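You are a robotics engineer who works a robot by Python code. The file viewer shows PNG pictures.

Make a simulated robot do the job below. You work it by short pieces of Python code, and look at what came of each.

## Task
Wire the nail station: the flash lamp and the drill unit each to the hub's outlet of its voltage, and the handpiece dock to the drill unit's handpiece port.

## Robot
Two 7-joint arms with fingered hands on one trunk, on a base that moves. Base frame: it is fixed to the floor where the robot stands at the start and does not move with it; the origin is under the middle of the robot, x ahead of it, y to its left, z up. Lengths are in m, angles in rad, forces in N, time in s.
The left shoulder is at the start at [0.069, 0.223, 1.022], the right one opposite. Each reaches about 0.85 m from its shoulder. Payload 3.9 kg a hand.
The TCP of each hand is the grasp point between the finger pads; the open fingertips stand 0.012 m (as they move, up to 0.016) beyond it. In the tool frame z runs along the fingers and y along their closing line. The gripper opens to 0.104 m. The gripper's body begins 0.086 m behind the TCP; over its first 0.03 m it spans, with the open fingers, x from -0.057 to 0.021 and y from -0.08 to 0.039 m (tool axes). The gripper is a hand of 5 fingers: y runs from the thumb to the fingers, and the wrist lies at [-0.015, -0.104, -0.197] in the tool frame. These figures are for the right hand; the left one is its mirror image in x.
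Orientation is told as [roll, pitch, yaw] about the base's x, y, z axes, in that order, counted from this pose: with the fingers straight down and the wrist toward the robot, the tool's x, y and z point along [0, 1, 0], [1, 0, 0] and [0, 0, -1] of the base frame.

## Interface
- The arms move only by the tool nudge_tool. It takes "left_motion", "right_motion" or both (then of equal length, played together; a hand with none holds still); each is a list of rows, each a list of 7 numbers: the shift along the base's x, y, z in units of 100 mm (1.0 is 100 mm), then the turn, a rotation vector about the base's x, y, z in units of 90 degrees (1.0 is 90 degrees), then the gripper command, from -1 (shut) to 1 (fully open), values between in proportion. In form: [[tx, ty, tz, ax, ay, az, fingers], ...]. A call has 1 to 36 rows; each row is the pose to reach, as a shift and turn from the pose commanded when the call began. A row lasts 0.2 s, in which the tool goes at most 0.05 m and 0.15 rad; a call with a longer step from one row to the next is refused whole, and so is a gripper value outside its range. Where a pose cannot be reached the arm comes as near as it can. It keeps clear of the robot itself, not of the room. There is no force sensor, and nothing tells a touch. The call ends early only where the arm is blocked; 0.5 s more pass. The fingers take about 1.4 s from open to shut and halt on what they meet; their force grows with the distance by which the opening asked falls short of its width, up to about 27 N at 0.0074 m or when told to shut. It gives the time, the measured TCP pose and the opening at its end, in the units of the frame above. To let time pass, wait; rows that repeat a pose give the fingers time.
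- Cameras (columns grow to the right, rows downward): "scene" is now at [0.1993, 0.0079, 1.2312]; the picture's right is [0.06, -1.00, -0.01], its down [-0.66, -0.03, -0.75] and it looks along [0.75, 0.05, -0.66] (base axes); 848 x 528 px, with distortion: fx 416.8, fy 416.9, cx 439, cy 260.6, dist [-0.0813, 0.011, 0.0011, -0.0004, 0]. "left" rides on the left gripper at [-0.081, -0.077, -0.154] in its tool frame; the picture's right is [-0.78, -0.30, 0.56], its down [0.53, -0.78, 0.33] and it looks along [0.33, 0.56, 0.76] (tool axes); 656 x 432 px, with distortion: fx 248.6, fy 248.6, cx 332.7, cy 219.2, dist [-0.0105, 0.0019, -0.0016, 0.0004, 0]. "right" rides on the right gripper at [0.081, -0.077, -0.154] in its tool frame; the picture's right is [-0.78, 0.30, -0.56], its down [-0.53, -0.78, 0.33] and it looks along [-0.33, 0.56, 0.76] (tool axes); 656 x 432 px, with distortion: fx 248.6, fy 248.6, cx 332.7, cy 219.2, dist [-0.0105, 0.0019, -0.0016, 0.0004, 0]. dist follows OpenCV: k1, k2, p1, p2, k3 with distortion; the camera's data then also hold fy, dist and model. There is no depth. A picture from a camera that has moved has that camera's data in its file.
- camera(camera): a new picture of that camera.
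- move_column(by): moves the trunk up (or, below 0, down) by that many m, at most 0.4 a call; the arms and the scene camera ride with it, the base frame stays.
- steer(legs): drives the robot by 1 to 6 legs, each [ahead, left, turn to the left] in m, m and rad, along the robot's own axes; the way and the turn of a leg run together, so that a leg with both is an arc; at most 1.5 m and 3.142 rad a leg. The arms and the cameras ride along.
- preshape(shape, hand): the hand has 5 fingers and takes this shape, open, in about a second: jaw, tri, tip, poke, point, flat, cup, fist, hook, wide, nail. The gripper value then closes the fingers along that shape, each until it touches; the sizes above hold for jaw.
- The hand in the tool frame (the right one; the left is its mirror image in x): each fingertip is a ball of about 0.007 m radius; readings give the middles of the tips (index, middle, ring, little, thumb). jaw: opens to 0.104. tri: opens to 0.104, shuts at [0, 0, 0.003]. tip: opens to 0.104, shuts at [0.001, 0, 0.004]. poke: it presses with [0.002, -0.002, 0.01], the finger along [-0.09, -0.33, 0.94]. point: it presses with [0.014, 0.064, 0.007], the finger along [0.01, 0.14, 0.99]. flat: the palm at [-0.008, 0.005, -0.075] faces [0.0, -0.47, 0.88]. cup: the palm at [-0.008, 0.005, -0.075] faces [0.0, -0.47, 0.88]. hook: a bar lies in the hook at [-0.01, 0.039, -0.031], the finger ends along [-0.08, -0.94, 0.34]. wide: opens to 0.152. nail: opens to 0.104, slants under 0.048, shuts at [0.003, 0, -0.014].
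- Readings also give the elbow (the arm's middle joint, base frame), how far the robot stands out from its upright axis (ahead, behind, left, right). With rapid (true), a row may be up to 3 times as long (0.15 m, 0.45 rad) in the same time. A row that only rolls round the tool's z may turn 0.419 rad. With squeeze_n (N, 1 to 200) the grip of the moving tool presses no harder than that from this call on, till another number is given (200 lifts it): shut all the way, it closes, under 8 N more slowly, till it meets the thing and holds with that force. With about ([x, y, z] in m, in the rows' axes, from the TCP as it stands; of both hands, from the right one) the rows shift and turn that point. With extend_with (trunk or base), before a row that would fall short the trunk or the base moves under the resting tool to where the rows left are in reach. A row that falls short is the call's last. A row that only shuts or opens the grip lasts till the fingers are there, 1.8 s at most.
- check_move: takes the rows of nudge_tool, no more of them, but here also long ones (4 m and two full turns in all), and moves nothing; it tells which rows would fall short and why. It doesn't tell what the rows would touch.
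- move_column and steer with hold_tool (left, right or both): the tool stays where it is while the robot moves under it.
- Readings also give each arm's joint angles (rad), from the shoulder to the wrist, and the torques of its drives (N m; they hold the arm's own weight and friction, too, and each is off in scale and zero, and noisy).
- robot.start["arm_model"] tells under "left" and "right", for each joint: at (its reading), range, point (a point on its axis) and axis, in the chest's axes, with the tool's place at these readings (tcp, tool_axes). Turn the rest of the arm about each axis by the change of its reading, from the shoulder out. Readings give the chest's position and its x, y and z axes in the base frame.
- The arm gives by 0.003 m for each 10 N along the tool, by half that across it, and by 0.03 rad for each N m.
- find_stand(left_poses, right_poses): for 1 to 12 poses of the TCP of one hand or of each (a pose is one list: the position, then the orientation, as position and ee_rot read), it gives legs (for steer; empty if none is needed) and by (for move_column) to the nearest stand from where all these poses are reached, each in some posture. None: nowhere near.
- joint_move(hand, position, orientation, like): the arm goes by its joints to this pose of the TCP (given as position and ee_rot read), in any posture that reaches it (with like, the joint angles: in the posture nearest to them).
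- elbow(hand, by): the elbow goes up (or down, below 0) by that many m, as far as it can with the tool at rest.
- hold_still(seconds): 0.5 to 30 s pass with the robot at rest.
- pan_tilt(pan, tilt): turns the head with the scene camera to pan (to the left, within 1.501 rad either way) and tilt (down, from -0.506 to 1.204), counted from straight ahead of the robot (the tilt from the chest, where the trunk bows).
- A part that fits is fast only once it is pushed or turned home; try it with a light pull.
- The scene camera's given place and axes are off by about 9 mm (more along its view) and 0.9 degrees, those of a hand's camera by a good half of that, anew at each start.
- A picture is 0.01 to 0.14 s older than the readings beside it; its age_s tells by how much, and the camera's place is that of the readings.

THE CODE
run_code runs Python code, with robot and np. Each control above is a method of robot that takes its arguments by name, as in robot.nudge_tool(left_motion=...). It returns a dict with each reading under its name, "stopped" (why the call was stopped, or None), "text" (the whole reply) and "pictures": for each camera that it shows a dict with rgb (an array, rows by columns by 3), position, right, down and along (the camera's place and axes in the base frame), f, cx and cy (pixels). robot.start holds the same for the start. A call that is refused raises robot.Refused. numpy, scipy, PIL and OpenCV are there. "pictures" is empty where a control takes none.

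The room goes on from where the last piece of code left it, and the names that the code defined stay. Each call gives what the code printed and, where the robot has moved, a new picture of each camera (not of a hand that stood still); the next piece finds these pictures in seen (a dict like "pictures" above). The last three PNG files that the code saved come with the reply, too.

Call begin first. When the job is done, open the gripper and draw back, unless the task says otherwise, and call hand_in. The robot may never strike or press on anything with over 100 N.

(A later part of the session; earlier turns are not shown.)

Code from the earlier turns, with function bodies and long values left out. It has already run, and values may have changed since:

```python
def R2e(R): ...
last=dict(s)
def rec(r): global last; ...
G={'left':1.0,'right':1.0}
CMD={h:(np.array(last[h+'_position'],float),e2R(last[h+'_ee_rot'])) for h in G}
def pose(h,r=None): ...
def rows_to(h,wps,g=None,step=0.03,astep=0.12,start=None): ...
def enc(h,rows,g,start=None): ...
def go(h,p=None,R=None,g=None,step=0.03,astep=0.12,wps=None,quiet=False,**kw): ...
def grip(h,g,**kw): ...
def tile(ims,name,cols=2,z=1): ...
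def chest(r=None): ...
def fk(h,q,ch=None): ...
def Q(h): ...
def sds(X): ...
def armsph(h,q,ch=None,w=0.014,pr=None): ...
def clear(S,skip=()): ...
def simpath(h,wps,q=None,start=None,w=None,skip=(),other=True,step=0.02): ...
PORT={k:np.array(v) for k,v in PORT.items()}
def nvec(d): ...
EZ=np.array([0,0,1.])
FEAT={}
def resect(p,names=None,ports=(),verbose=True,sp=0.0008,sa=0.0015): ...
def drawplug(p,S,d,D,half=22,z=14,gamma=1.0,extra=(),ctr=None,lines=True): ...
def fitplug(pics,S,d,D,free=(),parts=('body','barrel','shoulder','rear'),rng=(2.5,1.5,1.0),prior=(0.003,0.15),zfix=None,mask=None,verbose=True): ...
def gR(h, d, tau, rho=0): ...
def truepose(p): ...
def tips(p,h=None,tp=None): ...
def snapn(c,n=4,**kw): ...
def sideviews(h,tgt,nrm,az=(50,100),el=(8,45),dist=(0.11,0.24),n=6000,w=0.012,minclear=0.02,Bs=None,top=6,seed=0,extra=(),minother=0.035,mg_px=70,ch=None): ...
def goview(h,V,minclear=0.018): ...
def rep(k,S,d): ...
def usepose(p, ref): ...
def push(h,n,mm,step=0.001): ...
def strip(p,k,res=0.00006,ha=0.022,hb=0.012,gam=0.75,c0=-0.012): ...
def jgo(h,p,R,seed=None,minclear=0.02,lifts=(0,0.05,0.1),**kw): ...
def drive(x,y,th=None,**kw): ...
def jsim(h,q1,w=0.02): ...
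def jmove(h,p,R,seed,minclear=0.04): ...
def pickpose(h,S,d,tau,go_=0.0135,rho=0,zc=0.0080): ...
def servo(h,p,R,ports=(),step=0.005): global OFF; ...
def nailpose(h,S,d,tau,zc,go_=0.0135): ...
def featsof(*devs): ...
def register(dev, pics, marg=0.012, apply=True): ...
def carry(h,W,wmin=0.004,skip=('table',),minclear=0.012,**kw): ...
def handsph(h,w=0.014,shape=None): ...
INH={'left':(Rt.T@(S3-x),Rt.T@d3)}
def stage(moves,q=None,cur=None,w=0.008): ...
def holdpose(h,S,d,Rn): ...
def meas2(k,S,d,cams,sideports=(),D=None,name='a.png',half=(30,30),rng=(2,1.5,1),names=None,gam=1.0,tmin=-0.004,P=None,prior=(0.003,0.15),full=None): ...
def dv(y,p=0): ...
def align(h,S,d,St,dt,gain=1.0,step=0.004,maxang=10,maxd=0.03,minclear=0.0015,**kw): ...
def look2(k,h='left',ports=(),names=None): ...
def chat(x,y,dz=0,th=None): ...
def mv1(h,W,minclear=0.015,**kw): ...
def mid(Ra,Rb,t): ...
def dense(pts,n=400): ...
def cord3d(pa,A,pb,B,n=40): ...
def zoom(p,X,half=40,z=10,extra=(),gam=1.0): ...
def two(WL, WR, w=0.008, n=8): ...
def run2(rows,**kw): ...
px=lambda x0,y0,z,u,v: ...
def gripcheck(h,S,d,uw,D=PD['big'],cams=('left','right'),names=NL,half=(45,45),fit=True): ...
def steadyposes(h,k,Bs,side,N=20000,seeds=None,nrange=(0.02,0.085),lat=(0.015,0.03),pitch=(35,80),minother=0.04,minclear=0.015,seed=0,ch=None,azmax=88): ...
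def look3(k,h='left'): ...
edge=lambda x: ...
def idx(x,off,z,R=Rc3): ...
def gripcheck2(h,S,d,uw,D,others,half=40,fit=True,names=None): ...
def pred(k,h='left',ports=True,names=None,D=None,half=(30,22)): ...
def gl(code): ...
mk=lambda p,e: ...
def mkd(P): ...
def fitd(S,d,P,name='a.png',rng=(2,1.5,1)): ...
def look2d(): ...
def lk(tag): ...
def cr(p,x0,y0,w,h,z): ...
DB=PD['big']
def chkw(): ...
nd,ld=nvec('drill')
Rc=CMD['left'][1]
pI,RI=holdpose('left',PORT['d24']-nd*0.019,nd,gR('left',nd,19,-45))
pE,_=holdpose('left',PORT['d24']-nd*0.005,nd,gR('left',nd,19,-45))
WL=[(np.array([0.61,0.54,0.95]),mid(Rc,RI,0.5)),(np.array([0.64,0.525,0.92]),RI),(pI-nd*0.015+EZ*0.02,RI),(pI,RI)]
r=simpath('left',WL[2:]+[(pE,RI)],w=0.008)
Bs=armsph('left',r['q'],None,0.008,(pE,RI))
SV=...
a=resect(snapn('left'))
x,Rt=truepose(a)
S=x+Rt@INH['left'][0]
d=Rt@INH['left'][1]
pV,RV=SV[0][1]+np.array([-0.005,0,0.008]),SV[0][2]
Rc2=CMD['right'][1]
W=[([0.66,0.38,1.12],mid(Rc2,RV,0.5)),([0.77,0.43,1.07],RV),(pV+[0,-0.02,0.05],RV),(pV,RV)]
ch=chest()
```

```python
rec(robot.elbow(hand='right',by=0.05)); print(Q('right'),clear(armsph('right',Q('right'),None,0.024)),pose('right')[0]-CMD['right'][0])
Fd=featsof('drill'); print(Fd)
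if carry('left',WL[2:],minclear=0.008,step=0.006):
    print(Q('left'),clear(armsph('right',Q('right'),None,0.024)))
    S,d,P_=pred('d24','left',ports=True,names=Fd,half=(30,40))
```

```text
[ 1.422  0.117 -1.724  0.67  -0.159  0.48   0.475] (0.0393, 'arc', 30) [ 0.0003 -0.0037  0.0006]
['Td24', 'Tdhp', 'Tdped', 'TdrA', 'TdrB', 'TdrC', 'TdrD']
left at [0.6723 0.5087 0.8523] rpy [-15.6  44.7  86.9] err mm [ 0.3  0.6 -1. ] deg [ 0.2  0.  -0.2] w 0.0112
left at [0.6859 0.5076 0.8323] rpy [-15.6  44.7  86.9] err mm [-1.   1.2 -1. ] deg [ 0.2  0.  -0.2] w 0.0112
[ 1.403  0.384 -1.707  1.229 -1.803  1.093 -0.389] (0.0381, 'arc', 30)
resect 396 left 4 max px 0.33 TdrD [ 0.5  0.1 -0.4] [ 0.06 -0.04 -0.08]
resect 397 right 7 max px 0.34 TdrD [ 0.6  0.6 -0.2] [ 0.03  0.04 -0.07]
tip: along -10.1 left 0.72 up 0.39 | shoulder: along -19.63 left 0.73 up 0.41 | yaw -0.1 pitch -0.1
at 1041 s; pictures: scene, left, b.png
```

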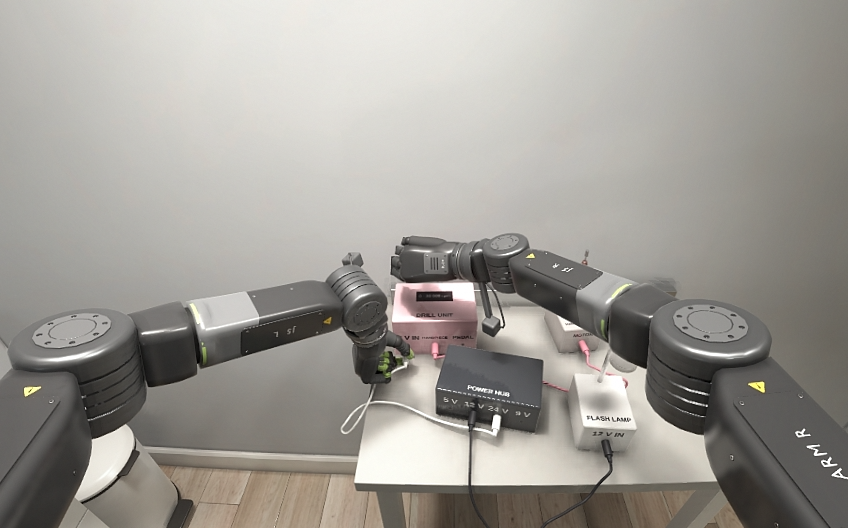

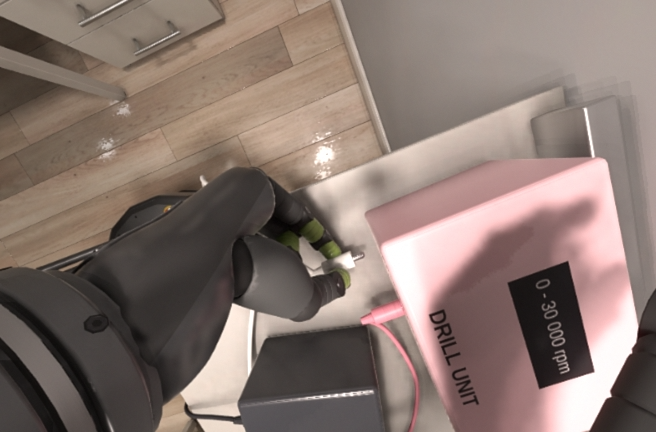

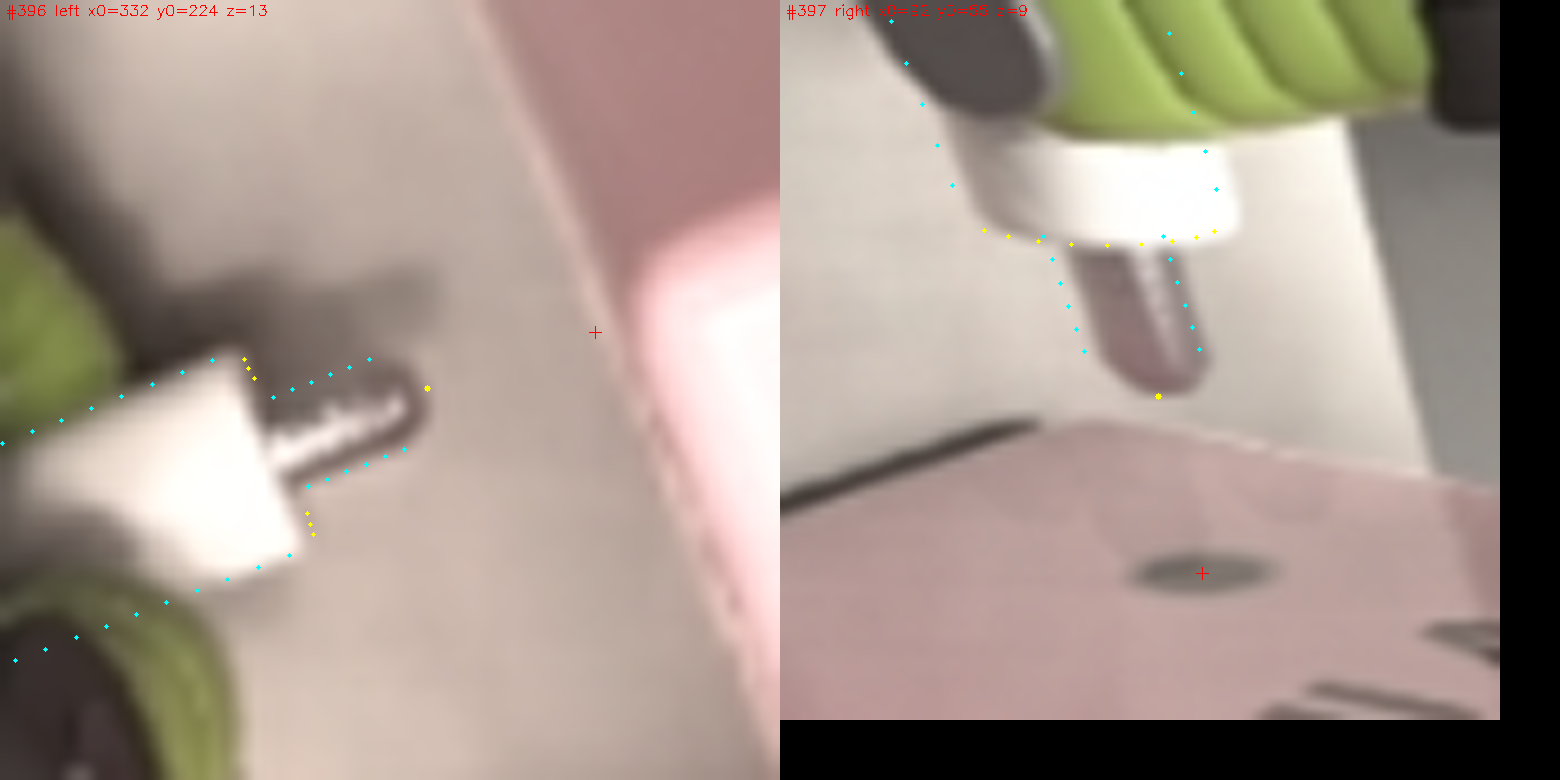

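```python
mk2=lambda p,e:e[0]!='body' or e[3]>-0.006 or (p['cam']=='left' and e[2]@ld>0) or (p['cam']=='right' and e[3]<-0.019)
def fit24(S,d,P,name='a.png'):
    S,d,_=fitplug(P,S,d,DB,parts=('body','shoulder','barrel','tip'),rng=(2,1.5,1),mask=mk2,prior=(0.003,0.1)); rep('d24',S,d)
    tile([drawplug(P[0],S,d,DB,35,11,extra=[PORT['d24']],ctr=S-d*0.002),drawplug(P[1],S,d,DB,55,7,extra=[PORT['d24']],ctr=S-d*0.004)],name,2); return S,d
S,d=fit24(S+EZ*0.0008,d,P_,'b.png')
x,Rt=truepose(P_[0]); INH['left']=(Rt.T@(S-x),Rt.T@d); print(INH['left'])
S,d=align('left',S,d,PORT['d24']-nd*0.0135,nd,step=0.002)
S,d,P_=pred('d24','left',ports=True,names=Fd,half=(30,40)); S,d=fit24(S,d,P_)
```

```text
plug S [0.701  0.5026 0.8309] yaw/pitch [-5.3 -1.1] {} n [25, 30] med 0.69
tip: along -10.2 left 1.18 up 0.83 | shoulder: along -19.69 left 1.02 up 1.01 | yaw 1.0 pitch -1.1
(array([-0.013 , -0.0008,  0.0086]), array([-0.9511, -0.0165,  0.3083]))
left at [0.6929 0.5056 0.8317] rpy [-17.1  44.8  84.9] err mm [-0.1  0.6 -0.3] deg [ 0.2  0.  -0.1] w 0.0112
resect 398 left 4 max px 0.35 TdrD [-0.5 -0.4 -0.8] [ 0.08 -0.06 -0.06]
resect 399 right 7 max px 0.36 TdrD [ 0.6  0.6 -0.2] [ 0.03  0.02 -0.08]
tip: along -3.1 left 0.04 up -0.35 | shoulder: along -12.64 left 0.05 up -0.36 | yaw -0.1 pitch 0.0
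plug S [0.7079 0.5007 0.8295] yaw/pitch [-6.8 -0.5] {} n [30, 29] med 0.57
tip: along -3.1 left -0.13 up -0.47 | shoulder: along -12.65 left -0.03 up -0.39 | yaw -0.6 pitch -0.5
at 1042 s; pictures: scene, left, b.png, a.png
```

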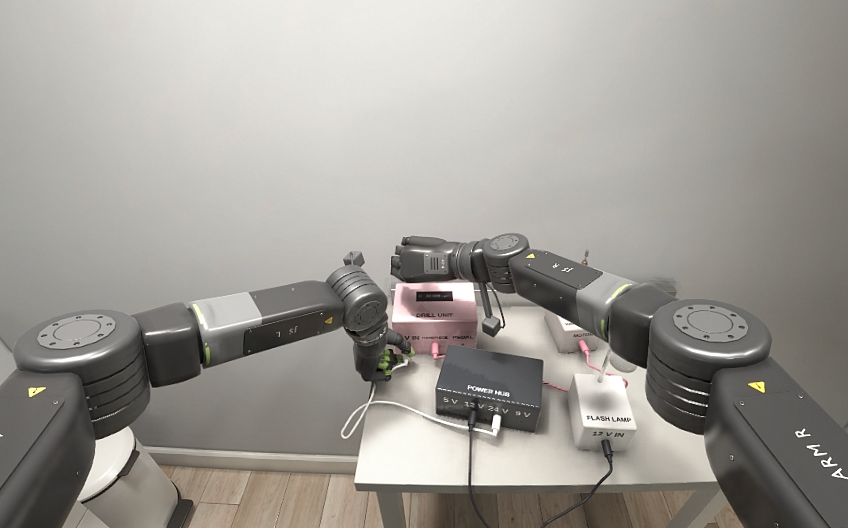

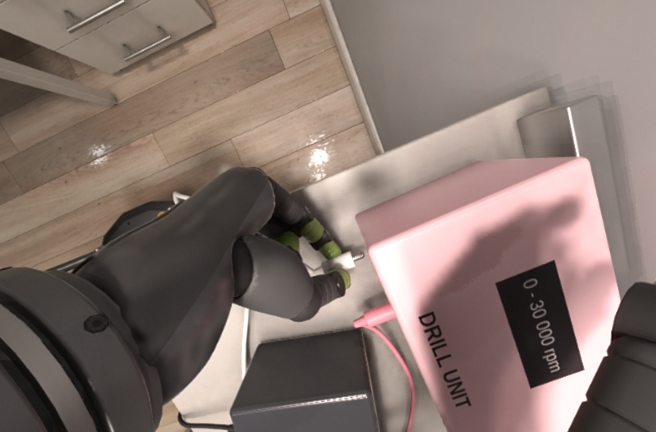

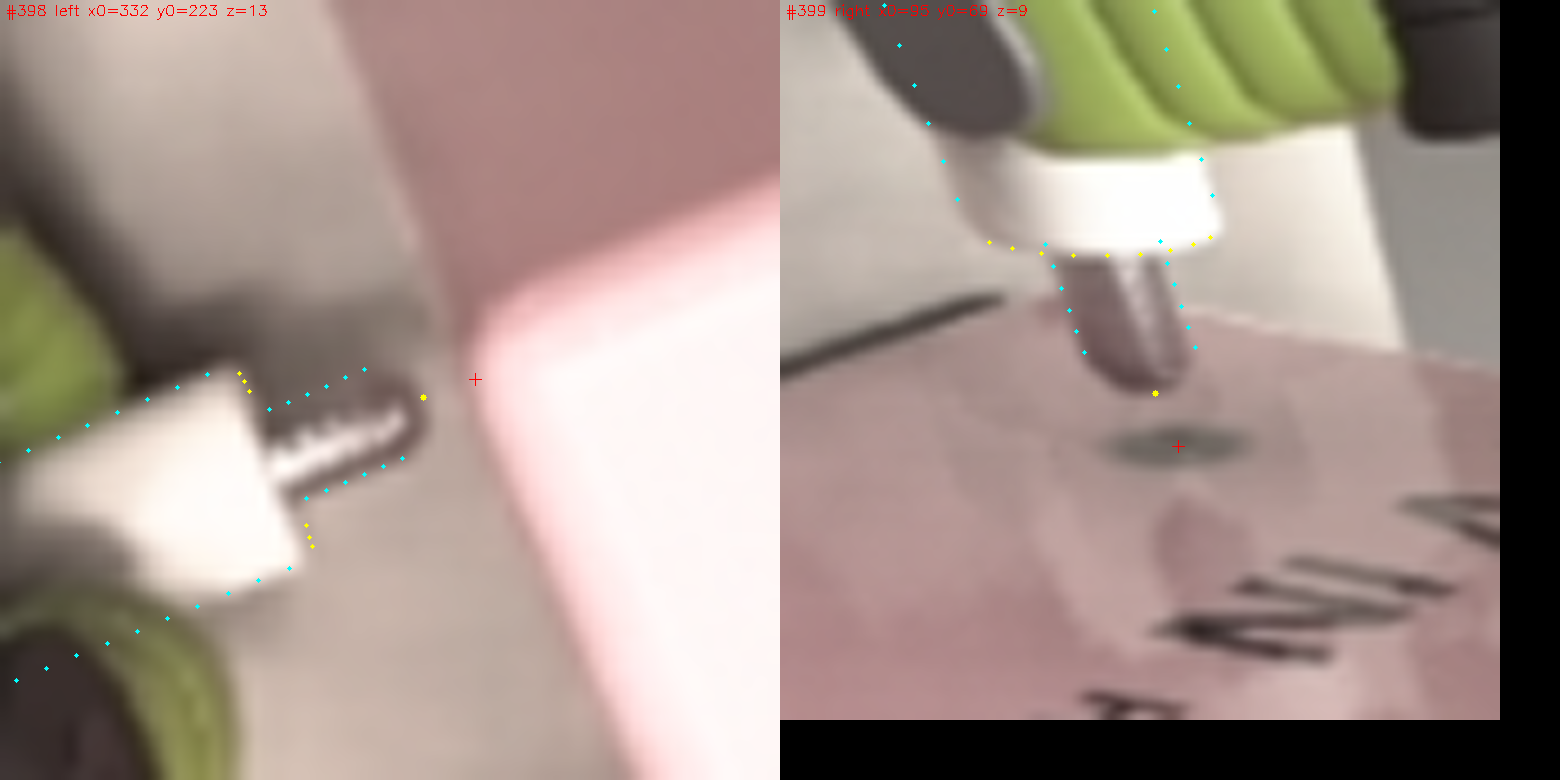

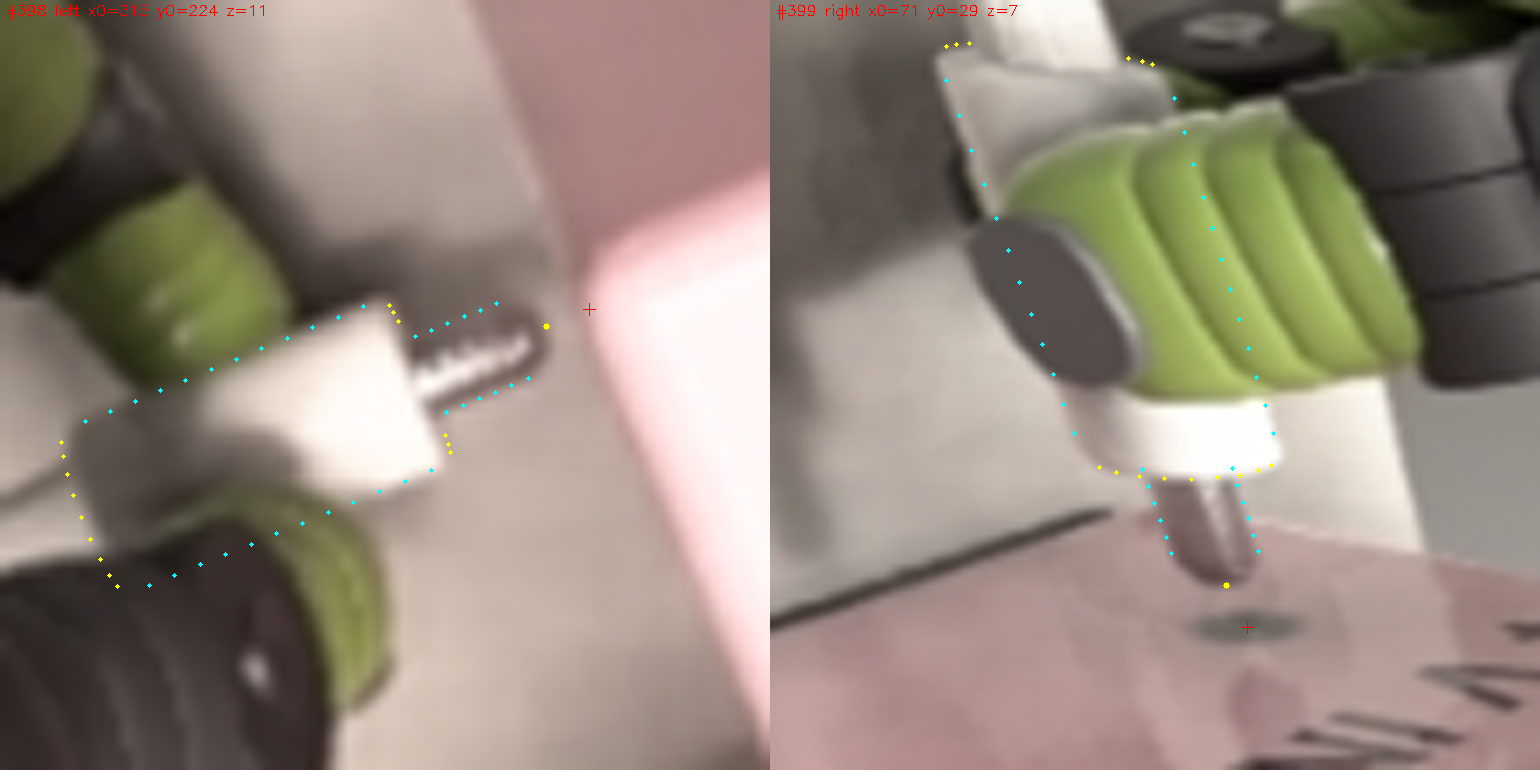

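```python
x,Rt=truepose(P_[0]); INH['left']=(Rt.T@(S-x),Rt.T@d)
def lk2(tag):
    A_=resect(snapn('left',4),names=Fd,verbose=False); B_=resect(snapn('right',4),names=Fd,verbose=False); x,Rt=truepose(A_); S=x+Rt@INH['left'][0]; d=Rt@INH['left'][1]
    print(tag,'adj',(A_['adj'][:3]*1e3).round(1),(B_['adj'][:3]*1e3).round(1),np.degrees(B_['adj'][3:]).round(2)); rep('d24',S,d)
    return [strip(A_,'d24',gam=1.2),strip(B_,'d24',gam=1.2)],[A_,B_]
ims=[]
go('left',CMD['left'][0]+EZ*0.0005+nd*0.003,step=0.001); i_,P_=lk2(1); ims+=i_
push('left',nd,3); i_,P_=lk2(2); ims+=i_
tile(ims,'a.png',2)
```

```text
left at [0.6954 0.5066 0.8319] rpy [-17.1  44.8  84.9] err mm [-0.6  1.9 -0.6] deg [ 0.2  0.  -0.1] w 0.0112
1 adj [ 0.7 -1.  -1.3] [ 0.7  0.6 -0.2] [ 0.04  0.   -0.07]
tip: along -0.6 left 0.33 up -0.06 | shoulder: along -10.14 left 0.42 up 0.02 | yaw -0.6 pitch -0.5
left at [0.6981 0.5053 0.8322] rpy [-17.1  44.9  84.9] err mm [-0.9  1.  -0.3] deg [ 0.1  0.1 -0.2] w 0.0111
dtau [ 1.23  0.2   0.23 -0.6  -0.25 -0.37  0.05] F~ [ 2.2 -0.4  0.4] [[-0.0009, 0.0103, 0.0027], [0.0001, -0.0121, 0.0019]]
2 adj [-0.1 -0.1 -1. ] [ 0.7  0.7 -0.2] [ 0.09 -0.01 -0.06]
tip: along 2.3 left 0.03 up 0.08 | shoulder: along -7.24 left 0.14 up 0.17 | yaw -0.7 pitch -0.5
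at 1044 s; pictures: scene, left, a.png
```

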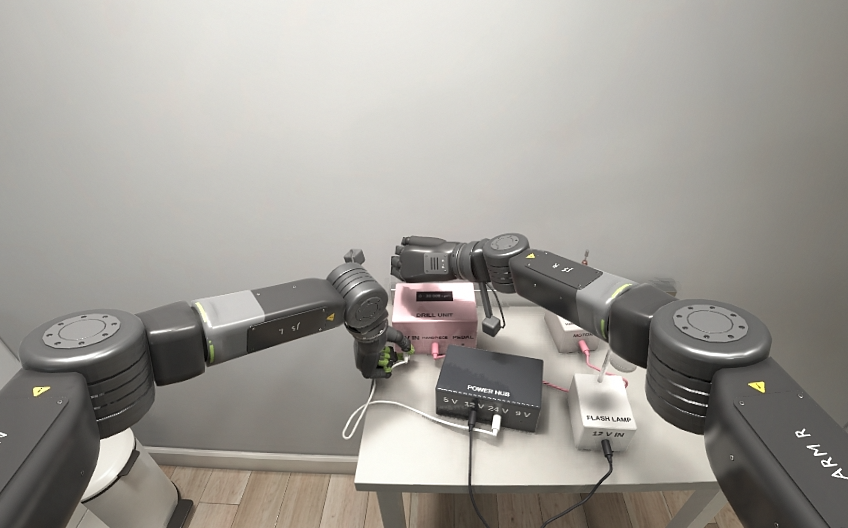

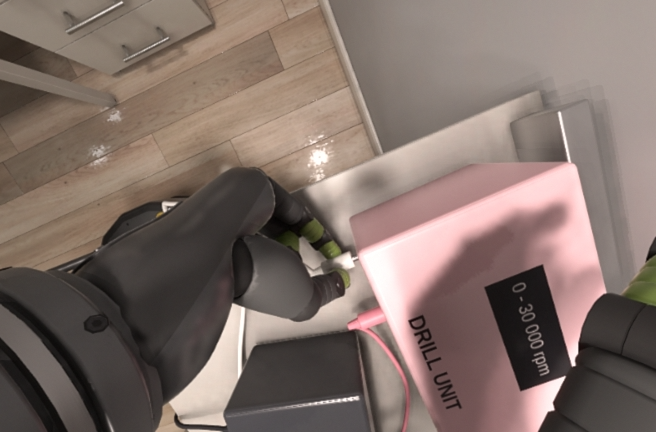

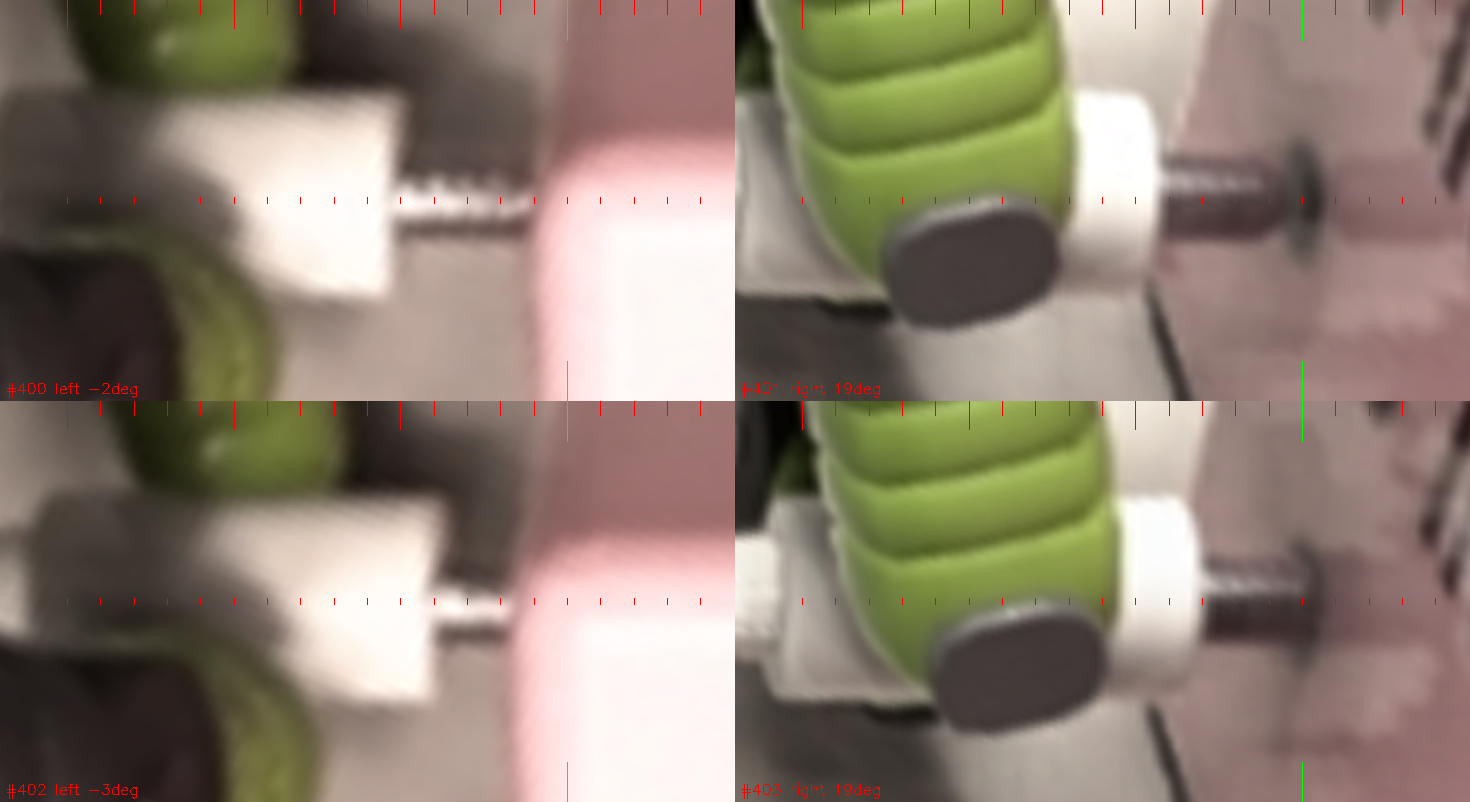

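```python
ims=[]
push('left',nd,3); i_,P_=lk2(1); ims+=i_
push('left',nd,3); i_,P_=lk2(2); ims+=i_
tile(ims,'a.png',2)
```

```text
left at [0.7002 0.5045 0.8331] rpy [-17.   44.9  85. ] err mm [-1.7  0.5  0.6] deg [ 0.1  0.2 -0.2] w 0.0111
dtau [ 1.    0.45  0.51 -0.53 -0.22 -0.07  0.08] F~ [1.2 0.3 1. ] [[-0.0009, 0.0103, 0.0027], [0.0001, -0.0121, 0.0019]]
1 adj [ 0.7 -0.9 -0.5] [ 0.7  0.7 -0.2] [ 0.09 -0.01 -0.08]
tip: along 3.9 left 0.00 up 0.03 | shoulder: along -5.61 left 0.11 up 0.13 | yaw -0.7 pitch -0.6
left at [0.7023 0.5048 0.8324] rpy [-16.9  44.7  85.1] err mm [-2.6  1.1 -0.1] deg [ 0.2  0.2 -0.1] w 0.011
dtau [ 1.08 -0.29  0.06 -0.33 -0.28 -0.39  0.03] F~ [ 2.1 -1.   0.1] [[-0.0006, 0.0099, 0.0045], [0.0016, -0.0116, 0.0025]]
2 adj [-0.1  0.6 -1.6] [ 0.8  0.7 -0.3] [ 0.08 -0.01 -0.08]
tip: along 6.0 left 0.79 up -0.24 | shoulder: along -3.47 left 0.90 up -0.14 | yaw -0.7 pitch -0.6
at 1046 s; pictures: scene, left, a.png
```

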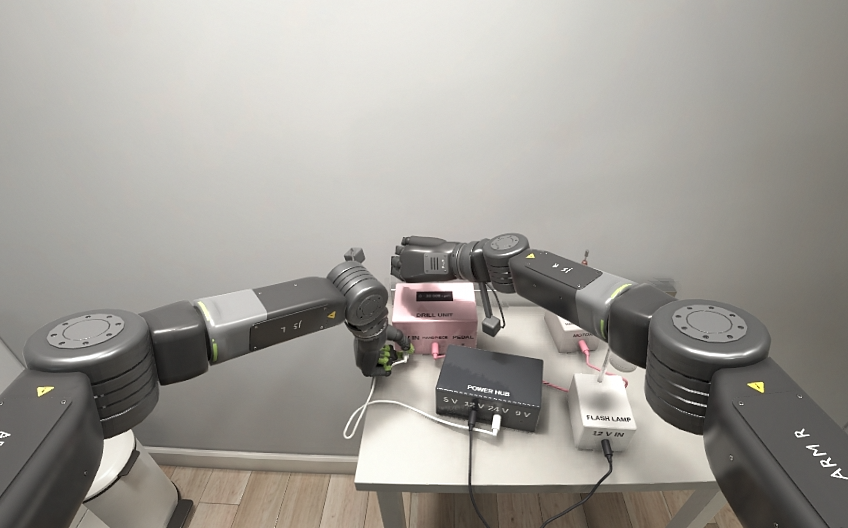

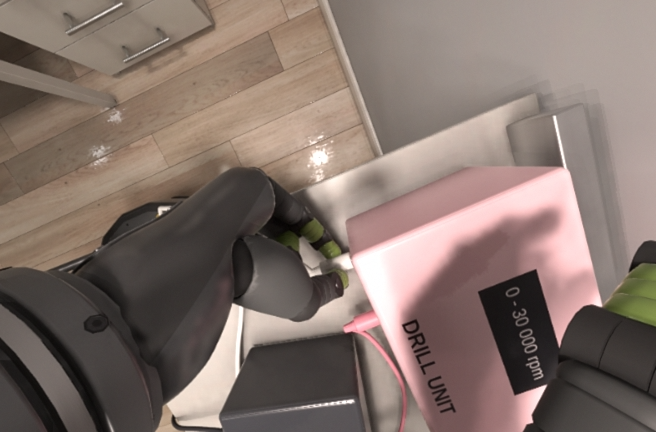

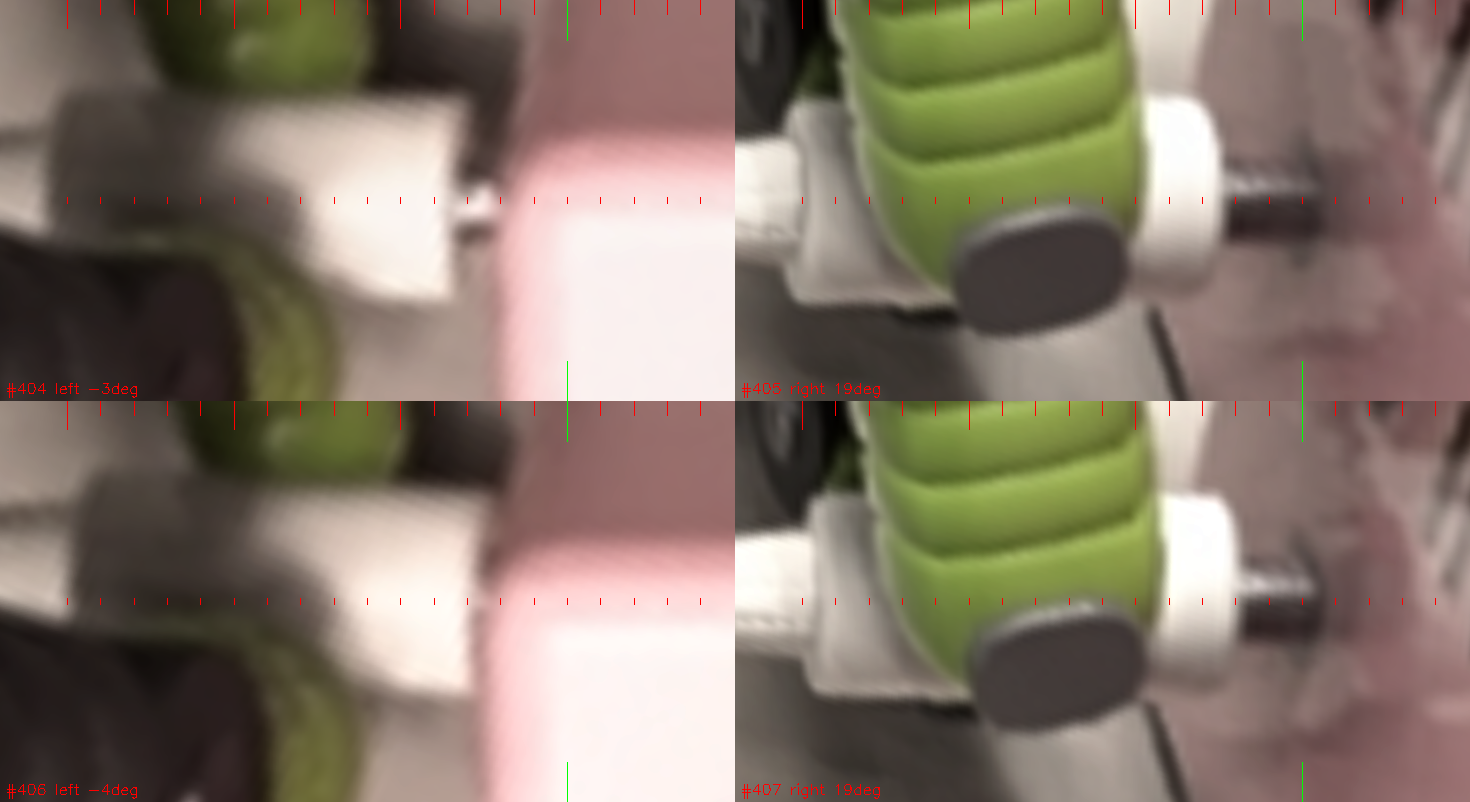

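```python
ims=[]
go('left',CMD['left'][0]-ld*0.0012,step=0.001)
push('left',nd,2.5); i_,P_=lk2(1); ims+=i_
push('left',nd,2.0); i_,P_=lk2(2); ims+=i_
tile(ims,'a.png',2)
```

```text
left at [0.7035 0.5043 0.8313] rpy [-16.8  44.7  85.3] err mm [-1.3  1.8 -1.2] deg [ 0.3  0.3 -0. ] w 0.0111
left at [0.7038 0.5046 0.8307] rpy [-16.8  44.7  85. ] err mm [-3.5  2.4 -1.8] deg [ 0.3  0.2 -0.3] w 0.0111
dtau [ 0.39  0.39  0.08 -1.23 -0.12 -0.27  0.04] F~ [ 3.8 -0.8 -1.6] [[-0.0006, 0.0099, 0.0045], [0.0019, -0.0108, 0.0019]]
1 adj [ 1.4 -0.4 -1.1] [-0.2  1.7 -0.7] [ 0.02 -0.06  0.01]
tip: along 7.9 left -0.40 up -0.83 | shoulder: along -1.55 left -0.27 up -0.70 | yaw -0.7 pitch -0.7
left at [0.7075 0.5041 0.832 ] rpy [-16.6  44.7  85.1] err mm [-1.8  2.1 -0.5] deg [ 0.3  0.4 -0.3] w 0.0111
dtau [ 0.77  0.37 -0.11  1.25  0.03  0.02  0.  ] F~ [-4.3  2.1  3.7] [[-0.0006, 0.0099, 0.0045], [0.0019, -0.0108, 0.0019]]
2 adj [-2.   0.4 -1.2] [-0.3  2.3 -2. ] [ 0.7   0.04 -0.01]
tip: along 8.9 left -0.66 up -0.51 | shoulder: along -0.56 left -0.65 up -0.35 | yaw -0.1 pitch -1.0
at 1048 s; pictures: scene, left, a.png
```

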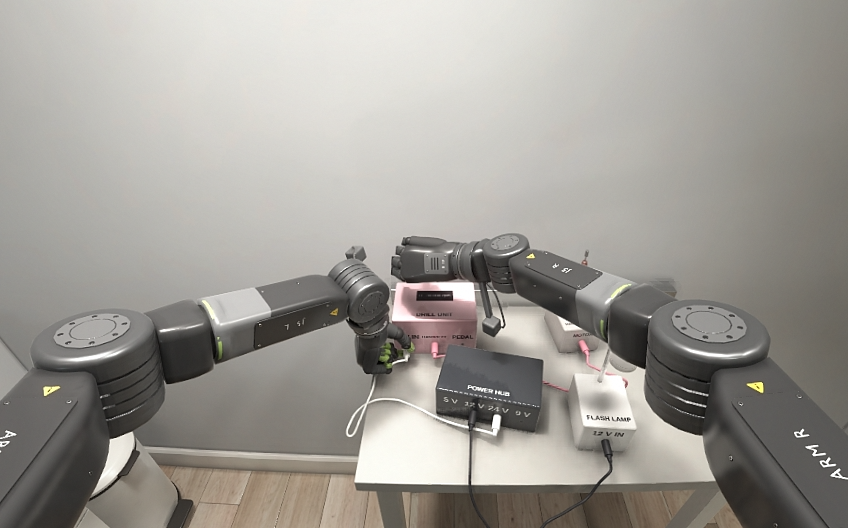

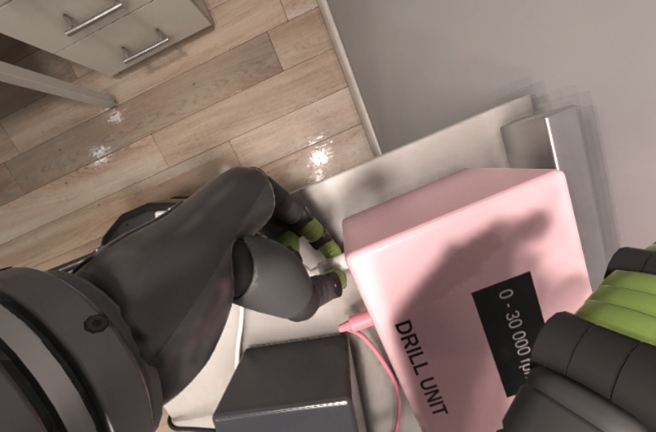

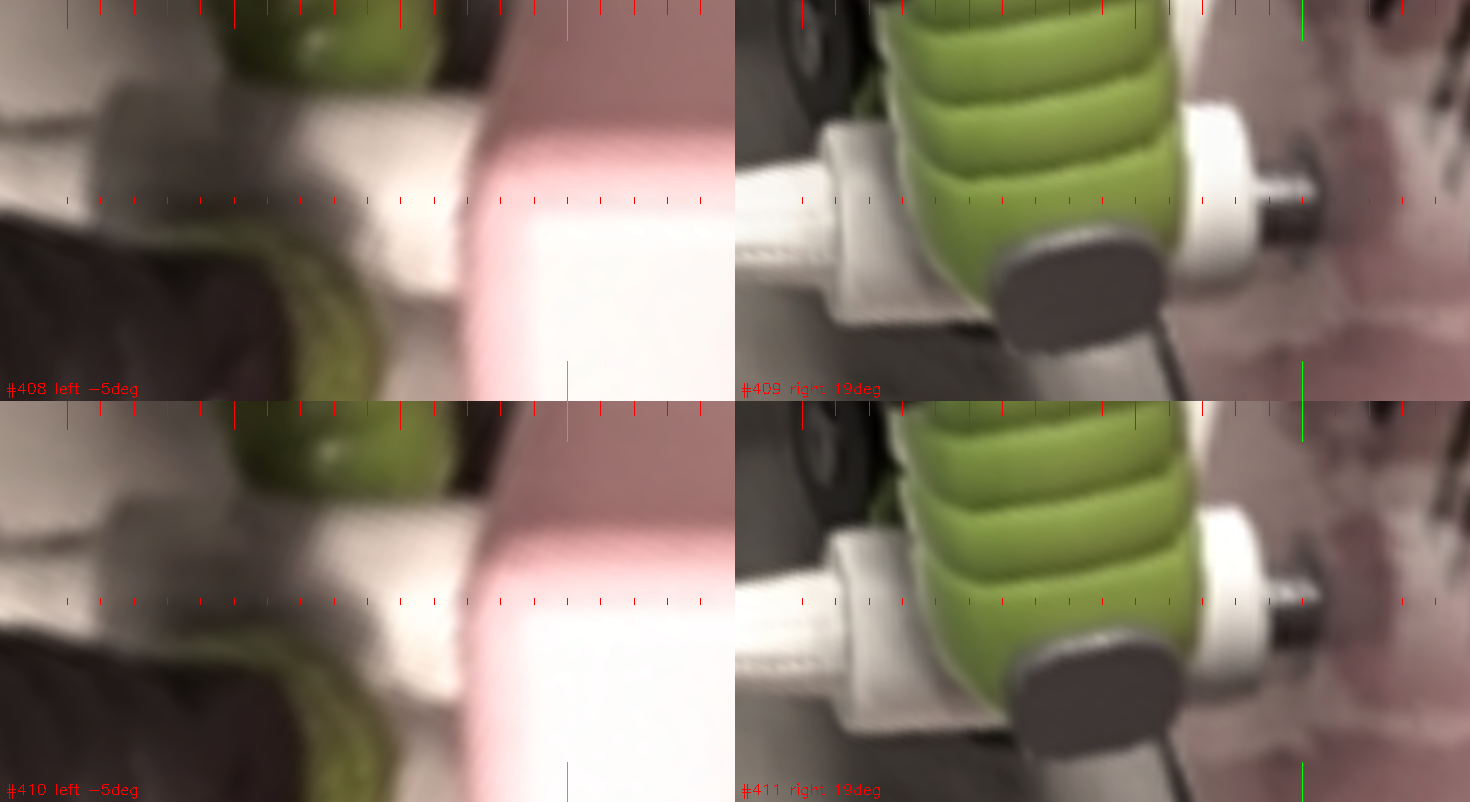

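```python
go('left',CMD['left'][0]-nd*0.003+EZ*0.0012,step=0.001)
c=snapn('scene'); oth_=[k for k in FEAT if FEAT[k]['dev']!='drill']; resect(c,names=oth_)
ch=chest(); Bs=armsph('left',Q('left'),ch,0.011)
STD=steadyposes('right','d24',Bs,-1,N=200000,seeds=[Q('right')],nrange=(0.08,0.10),lat=(0.0,0.045),pitch=(28,80),minother=0.035,minclear=0.012)
STD2=steadyposes('right','d24',Bs,-1,N=200000,seeds=[Q('right')],nrange=(0.018,0.038),lat=(0.0,0.045),pitch=(28,80),minother=0.035,minclear=0.012)
for L_ in (STD,STD2):
    print(len(L_))
    for x in L_[:8]: print(round(x[0],2),x[1],np.degrees(R2e(x[2])).round(0),x[3].round(2),x[4],x[5])
```

```text
left at [0.7061 0.5042 0.8316] rpy [-16.9  44.8  85. ] err mm [-0.2  1.9 -2.1] deg [ 0.2  0.2 -0.2] w 0.0111
resect 412 scene 11 max px 0.16 TlD [0.5 0.6 1.1] [0.03 0.05 0.03]
266
1.09 [0.7968 0.4536 0.9023] [-49.  -6.  95.] [ 1.38  0.08 -1.68  0.52 -0.46  0.6   0.8 ] (0.0176, 'drill', 22) (41, 31, 70, np.float64(0.192), 0.053, array([ 0.084, -0.044]))
1.09 [0.7949 0.4528 0.9027] [-42.  -8.  91.] [ 1.41  0.04 -1.73  0.47 -0.52  0.63  1.02] (0.0204, 'drill', 22) (47, 37, 70, np.float64(0.197), 0.058, array([ 0.082, -0.045]))
1.12 [0.7988 0.4568 0.9024] [-55.  -2. 100.] [ 1.36  0.08 -1.65  0.52 -0.47  0.6   0.63] (0.0157, 'drill', 11) (35, 28, 73, np.float64(0.19), 0.048, array([ 0.083, -0.026]))
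1.13 [0.8107 0.4407 0.902 ] [-55.  -4.  90.] [ 1.37  0.12 -1.72  0.63 -0.42  0.38  0.74] (0.0156, 'drill', 22) (35, 28, 70, np.float64(0.18), 0.058, array([ 0.098, -0.041]))
1.13 [0.8022 0.4421 0.9031] [-43.   0.  87.] [ 1.46  0.04 -1.84  0.54 -0.67  0.53  1.21] (0.0219, 'drill', 11) (47, 40, 70, np.float64(0.198), 0.06, array([ 0.089, -0.041]))
1.15 [0.8101 0.4487 0.9024] [-56.  -1.  97.] [ 1.36  0.06 -1.65  0.48 -0.46  0.57  0.63] (0.0151, 'drill', 11) (34, 28, 74, np.float64(0.186), 0.055, array([ 0.096, -0.033]))
1.16 [0.7963 0.455  0.9029] [-37.  -3.  81.] [ 1.48  0.   -1.88  0.51 -0.7   0.54  1.45] (0.0249, 'drill', 22) (53, 46, 67, np.float64(0.195), 0.057, array([ 0.082, -0.028]))
1.16 [0.7946 0.4542 0.9033] [-36. -11.  82.] [ 1.43  0.04 -1.79  0.5  -0.51  0.56  1.25] (0.0215, 'drill', 22) (53, 42, 67, np.float64(0.195), 0.063, array([ 0.08 , -0.044]))
500
0.81 [0.7469 0.4469 0.9033] [-28.  -2.  90.] [ 1.53  0.11 -1.87  0.67 -0.7   0.74  1.46] (0.0289, 'drill', 22) (62, 44, 66, np.float64(0.242), 0.04, array([ 0.032, -0.042]))
0.81 [0.7486 0.4494 0.903 ] [-35.  -3. 101.] [ 1.47  0.13 -1.78  0.64 -0.62  0.79  1.11] (0.0256, 'drill', 22) (54, 37, 69, np.float64(0.24), 0.037, array([ 0.033, -0.039]))
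0.83 [0.7422 0.446  0.9032] [-20.  -3.  82.] [ 1.53  0.07 -1.88  0.59 -0.7   0.8   1.63] (0.0298, 'drill', 22) (70, 48, 66, np.float64(0.247), 0.043, array([ 0.028, -0.043]))
0.85 [0.7519 0.4448 0.9027] [-42.  -4. 101.] [ 1.45  0.2  -1.77  0.76 -0.56  0.66  0.99] (0.0224, 'drill', 22) (48, 32, 67, np.float64(0.235), 0.039, array([ 0.037, -0.043]))
0.89 [0.7493 0.459  0.903 ] [-38.  -9. 105.] [ 1.41  0.08 -1.68  0.46 -0.5   0.93  0.9 ] (0.0215, 'drill', 22) (51, 34, 70, np.float64(0.232), 0.035, array([ 0.037, -0.043]))
0.91 [0.7478 0.4492 0.9029] [-27.  -5.  80.] [ 1.59  0.14 -2.02  0.82 -0.63  0.51  1.66] (0.0271, 'drill', 22) (63, 45, 61, np.float64(0.233), 0.041, array([ 0.034, -0.039]))
0.91 [0.7499 0.4557 0.903 ] [-23.  -4.  82.] [ 1.53  0.07 -1.9   0.64 -0.69  0.7   1.63] (0.0286, 'drill', 22) (66, 48, 65, np.float64(0.234), 0.039, array([ 0.035, -0.033]))
0.93 [0.7466 0.4482 0.9041] [-26.   5.  93.] [ 1.53  0.02 -1.85  0.54 -0.81  0.87  1.45] (0.0283, 'drill', 11) (63, 47, 68, np.float64(0.246), 0.036, array([ 0.031, -0.041]))
at 1049 s; pictures: scene
```

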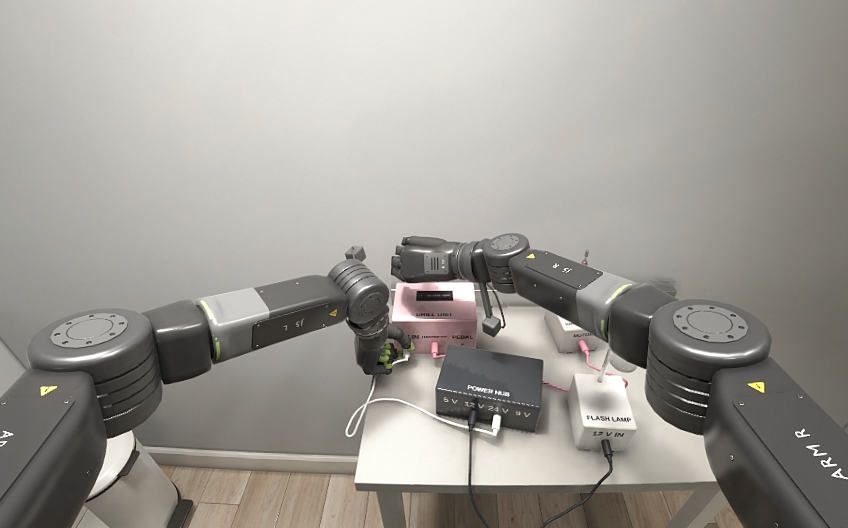

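```python
register('drill',[c]); nd,ld=nvec('drill')
pS,RS=STD[0][1]+ld*0.018+nd*0.004,STD[0][2]
grip('right',-1,squeeze_n=12)
W=[(pS+EZ*0.045,RS),(pS+EZ*0.008,RS)]
print(simpath('right',W,w=0.0),simpath('right',W+[(pS-EZ*0.003,RS)],w=0.0,skip=('drill',)))
if mv1('right',W,minclear=0.005,step=0.008):
    print(Q('right'),clear(armsph('right',Q('right'),None,0.0),('drill',)),last['left_grip_width'])
    b=resect(snapn('right'),names=Fd); tp=tips(b); print(tp,(tp-PORT['d24'])@nd,(tp-PORT['d24'])@ld)
    i_,P_=lk2(1); tile(i_,'a.png',2)
```

```text
drill moved mm [ 1.25 -0.6 ] deg -0.91 n 5 max px 0.15
right at [0.8062 0.4839 0.9526] rpy [-60.8  -8.   99.9] err mm [ 0.1 -4.2  0.1] deg [-0.   0.1  0.3] w 0.0
{'q': array([ 1.408 ,  0.0045, -1.7901,  0.4323, -0.3196,  0.6135,  0.7722]), 'err': np.float64(0.0), 'clear': (0.008, 'drill', 12, 3), 'other': 0.043} {'q': array([ 1.3767, -0.022 , -1.7477,  0.3705, -0.3466,  0.6392,  0.7447]), 'err': np.float64(0.0), 'clear': (0.0361, 'hub', 23, 4), 'other': 0.043}
right at [0.8039 0.4656 0.9099] rpy [-49.2  -6.5  95.5] err mm [ 0.9 -5.3 -0.4] deg [ 0.1 -0.   0.1] w 0.0
[ 1.436  0.031 -1.89   0.482 -0.18   0.592  0.723] (0.0447, 'arc', 30) 0.0111
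resect 413 right 5 max px 0.25 TdrB [ 0.6  0.7 -0.6] [-0.1  -0.05 -0.02]
[[0.8033 0.4686 0.9051]
 [0.8056 0.4614 0.9077]] [0.0839 0.0871] [-0.0207 -0.0276]
1 adj [0. 0. 0.] [ 0.7  0.7 -0.6] [-0.1  -0.05 -0.02]
tip: along 6.9 left 0.52 up -0.52 | shoulder: along -2.59 left 0.45 up -0.42 | yaw 0.4 pitch -0.6
at 1053 s; pictures: scene, right, a.png
```

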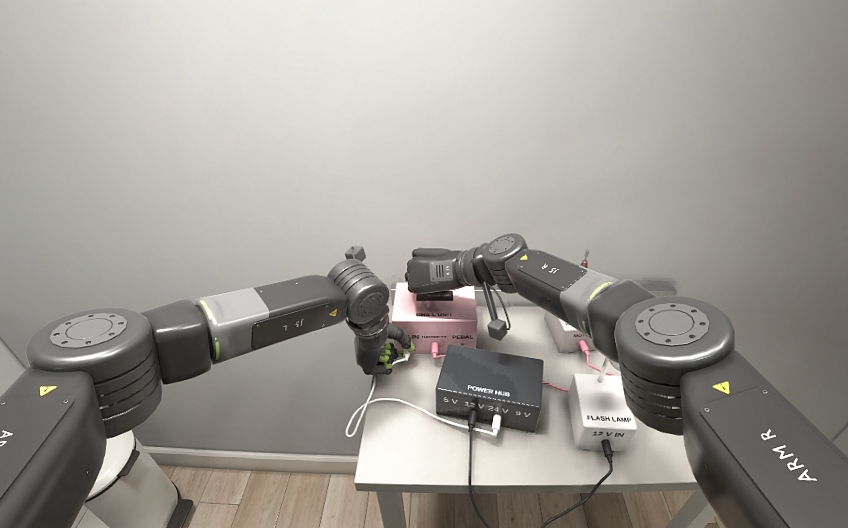

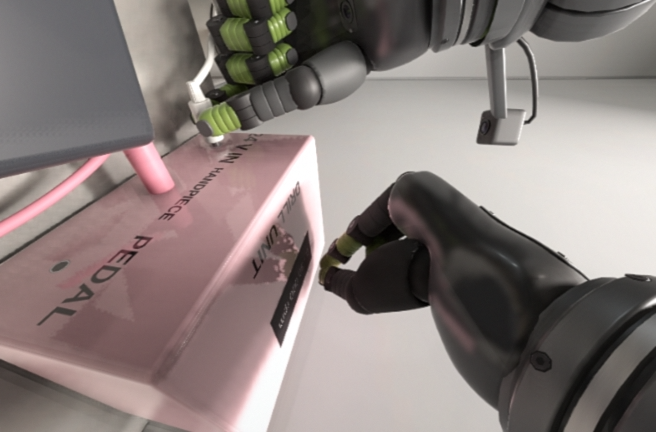

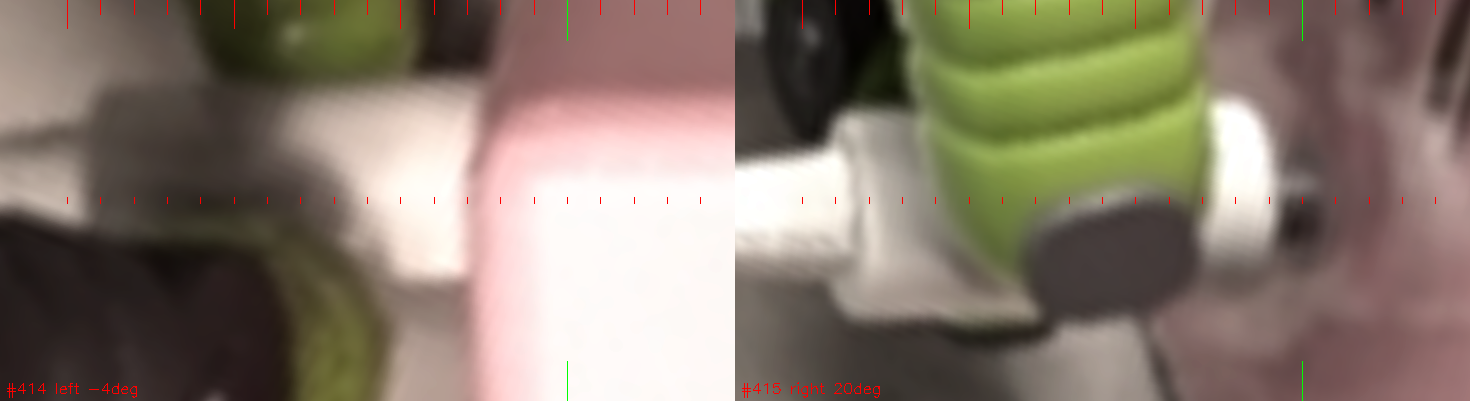

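```python
def push2(h,v,step=0.001):
    p,R=CMD[h]; t0=np.array(last[h+'_joint torques']); rows=rows_to(h,[(p+v,R)],step=step)
    r=rec(robot.nudge_tool(**{h+'_motion':enc(h,rows,G[h])})); CMD[h]=(p+v,R)
    x,R_,pts,ax=fk(h,Q(h)); dt=np.array(last[h+'_joint torques'])-t0; F=np.linalg.lstsq(np.cross(ax,x-pts),dt,rcond=None)[0]
    print(h,'stopped',r['stopped'],'err',((pose(h)[0]-CMD[h][0])*1e3).round(1),'F~',F.round(1),np.array(last[h+'_fingertips'])[[0,4]].tolist(),last[h+'_grip_width']); return r
push2('right',-EZ*0.005,0.002)
for k in range(3): push2('right',-EZ*0.0035)
print(clear(armsph('right',Q('right'),None,0.0),('drill',)))
i_,P_=lk2(1); tile(i_,'a.png',2)
```

```text
right stopped None err [-0.9 -3.4  0. ] F~ [ 2.1  0.9 -2.1] [[0.0029, 0.0018, 0.0041], [-0.0007, -0.0053, 0.0031]] 0.0
right stopped None err [ 0.3 -2.6  1.7] F~ [-4.3 -2.1 -0.5] [[0.0029, 0.0018, 0.0041], [-0.0007, -0.0053, 0.0031]] 0.0
right stopped None err [ 0.1 -2.9  4.8] F~ [ 3.6  1.5 -6.7] [[0.0021, 0.004, 0.0049], [-0.0007, -0.0053, 0.0031]] 0.0
right stopped None err [-0.7 -3.8  7.5] F~ [-1.9 -1.  -4.5] [[0.0021, 0.004, 0.0049], [-0.0007, -0.0053, 0.0031]] 0.0
(0.0385, 'hub', 23)
1 adj [0. 0. 0.] [ 0.2  2.1 -1.1] [-0.07  0.01  0.01]
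tip: along 5.0 left -0.10 up 0.68 | shoulder: along -4.51 left -0.16 up 0.75 | yaw 0.3 pitch -0.4
at 1057 s; pictures: scene, right, a.png
```

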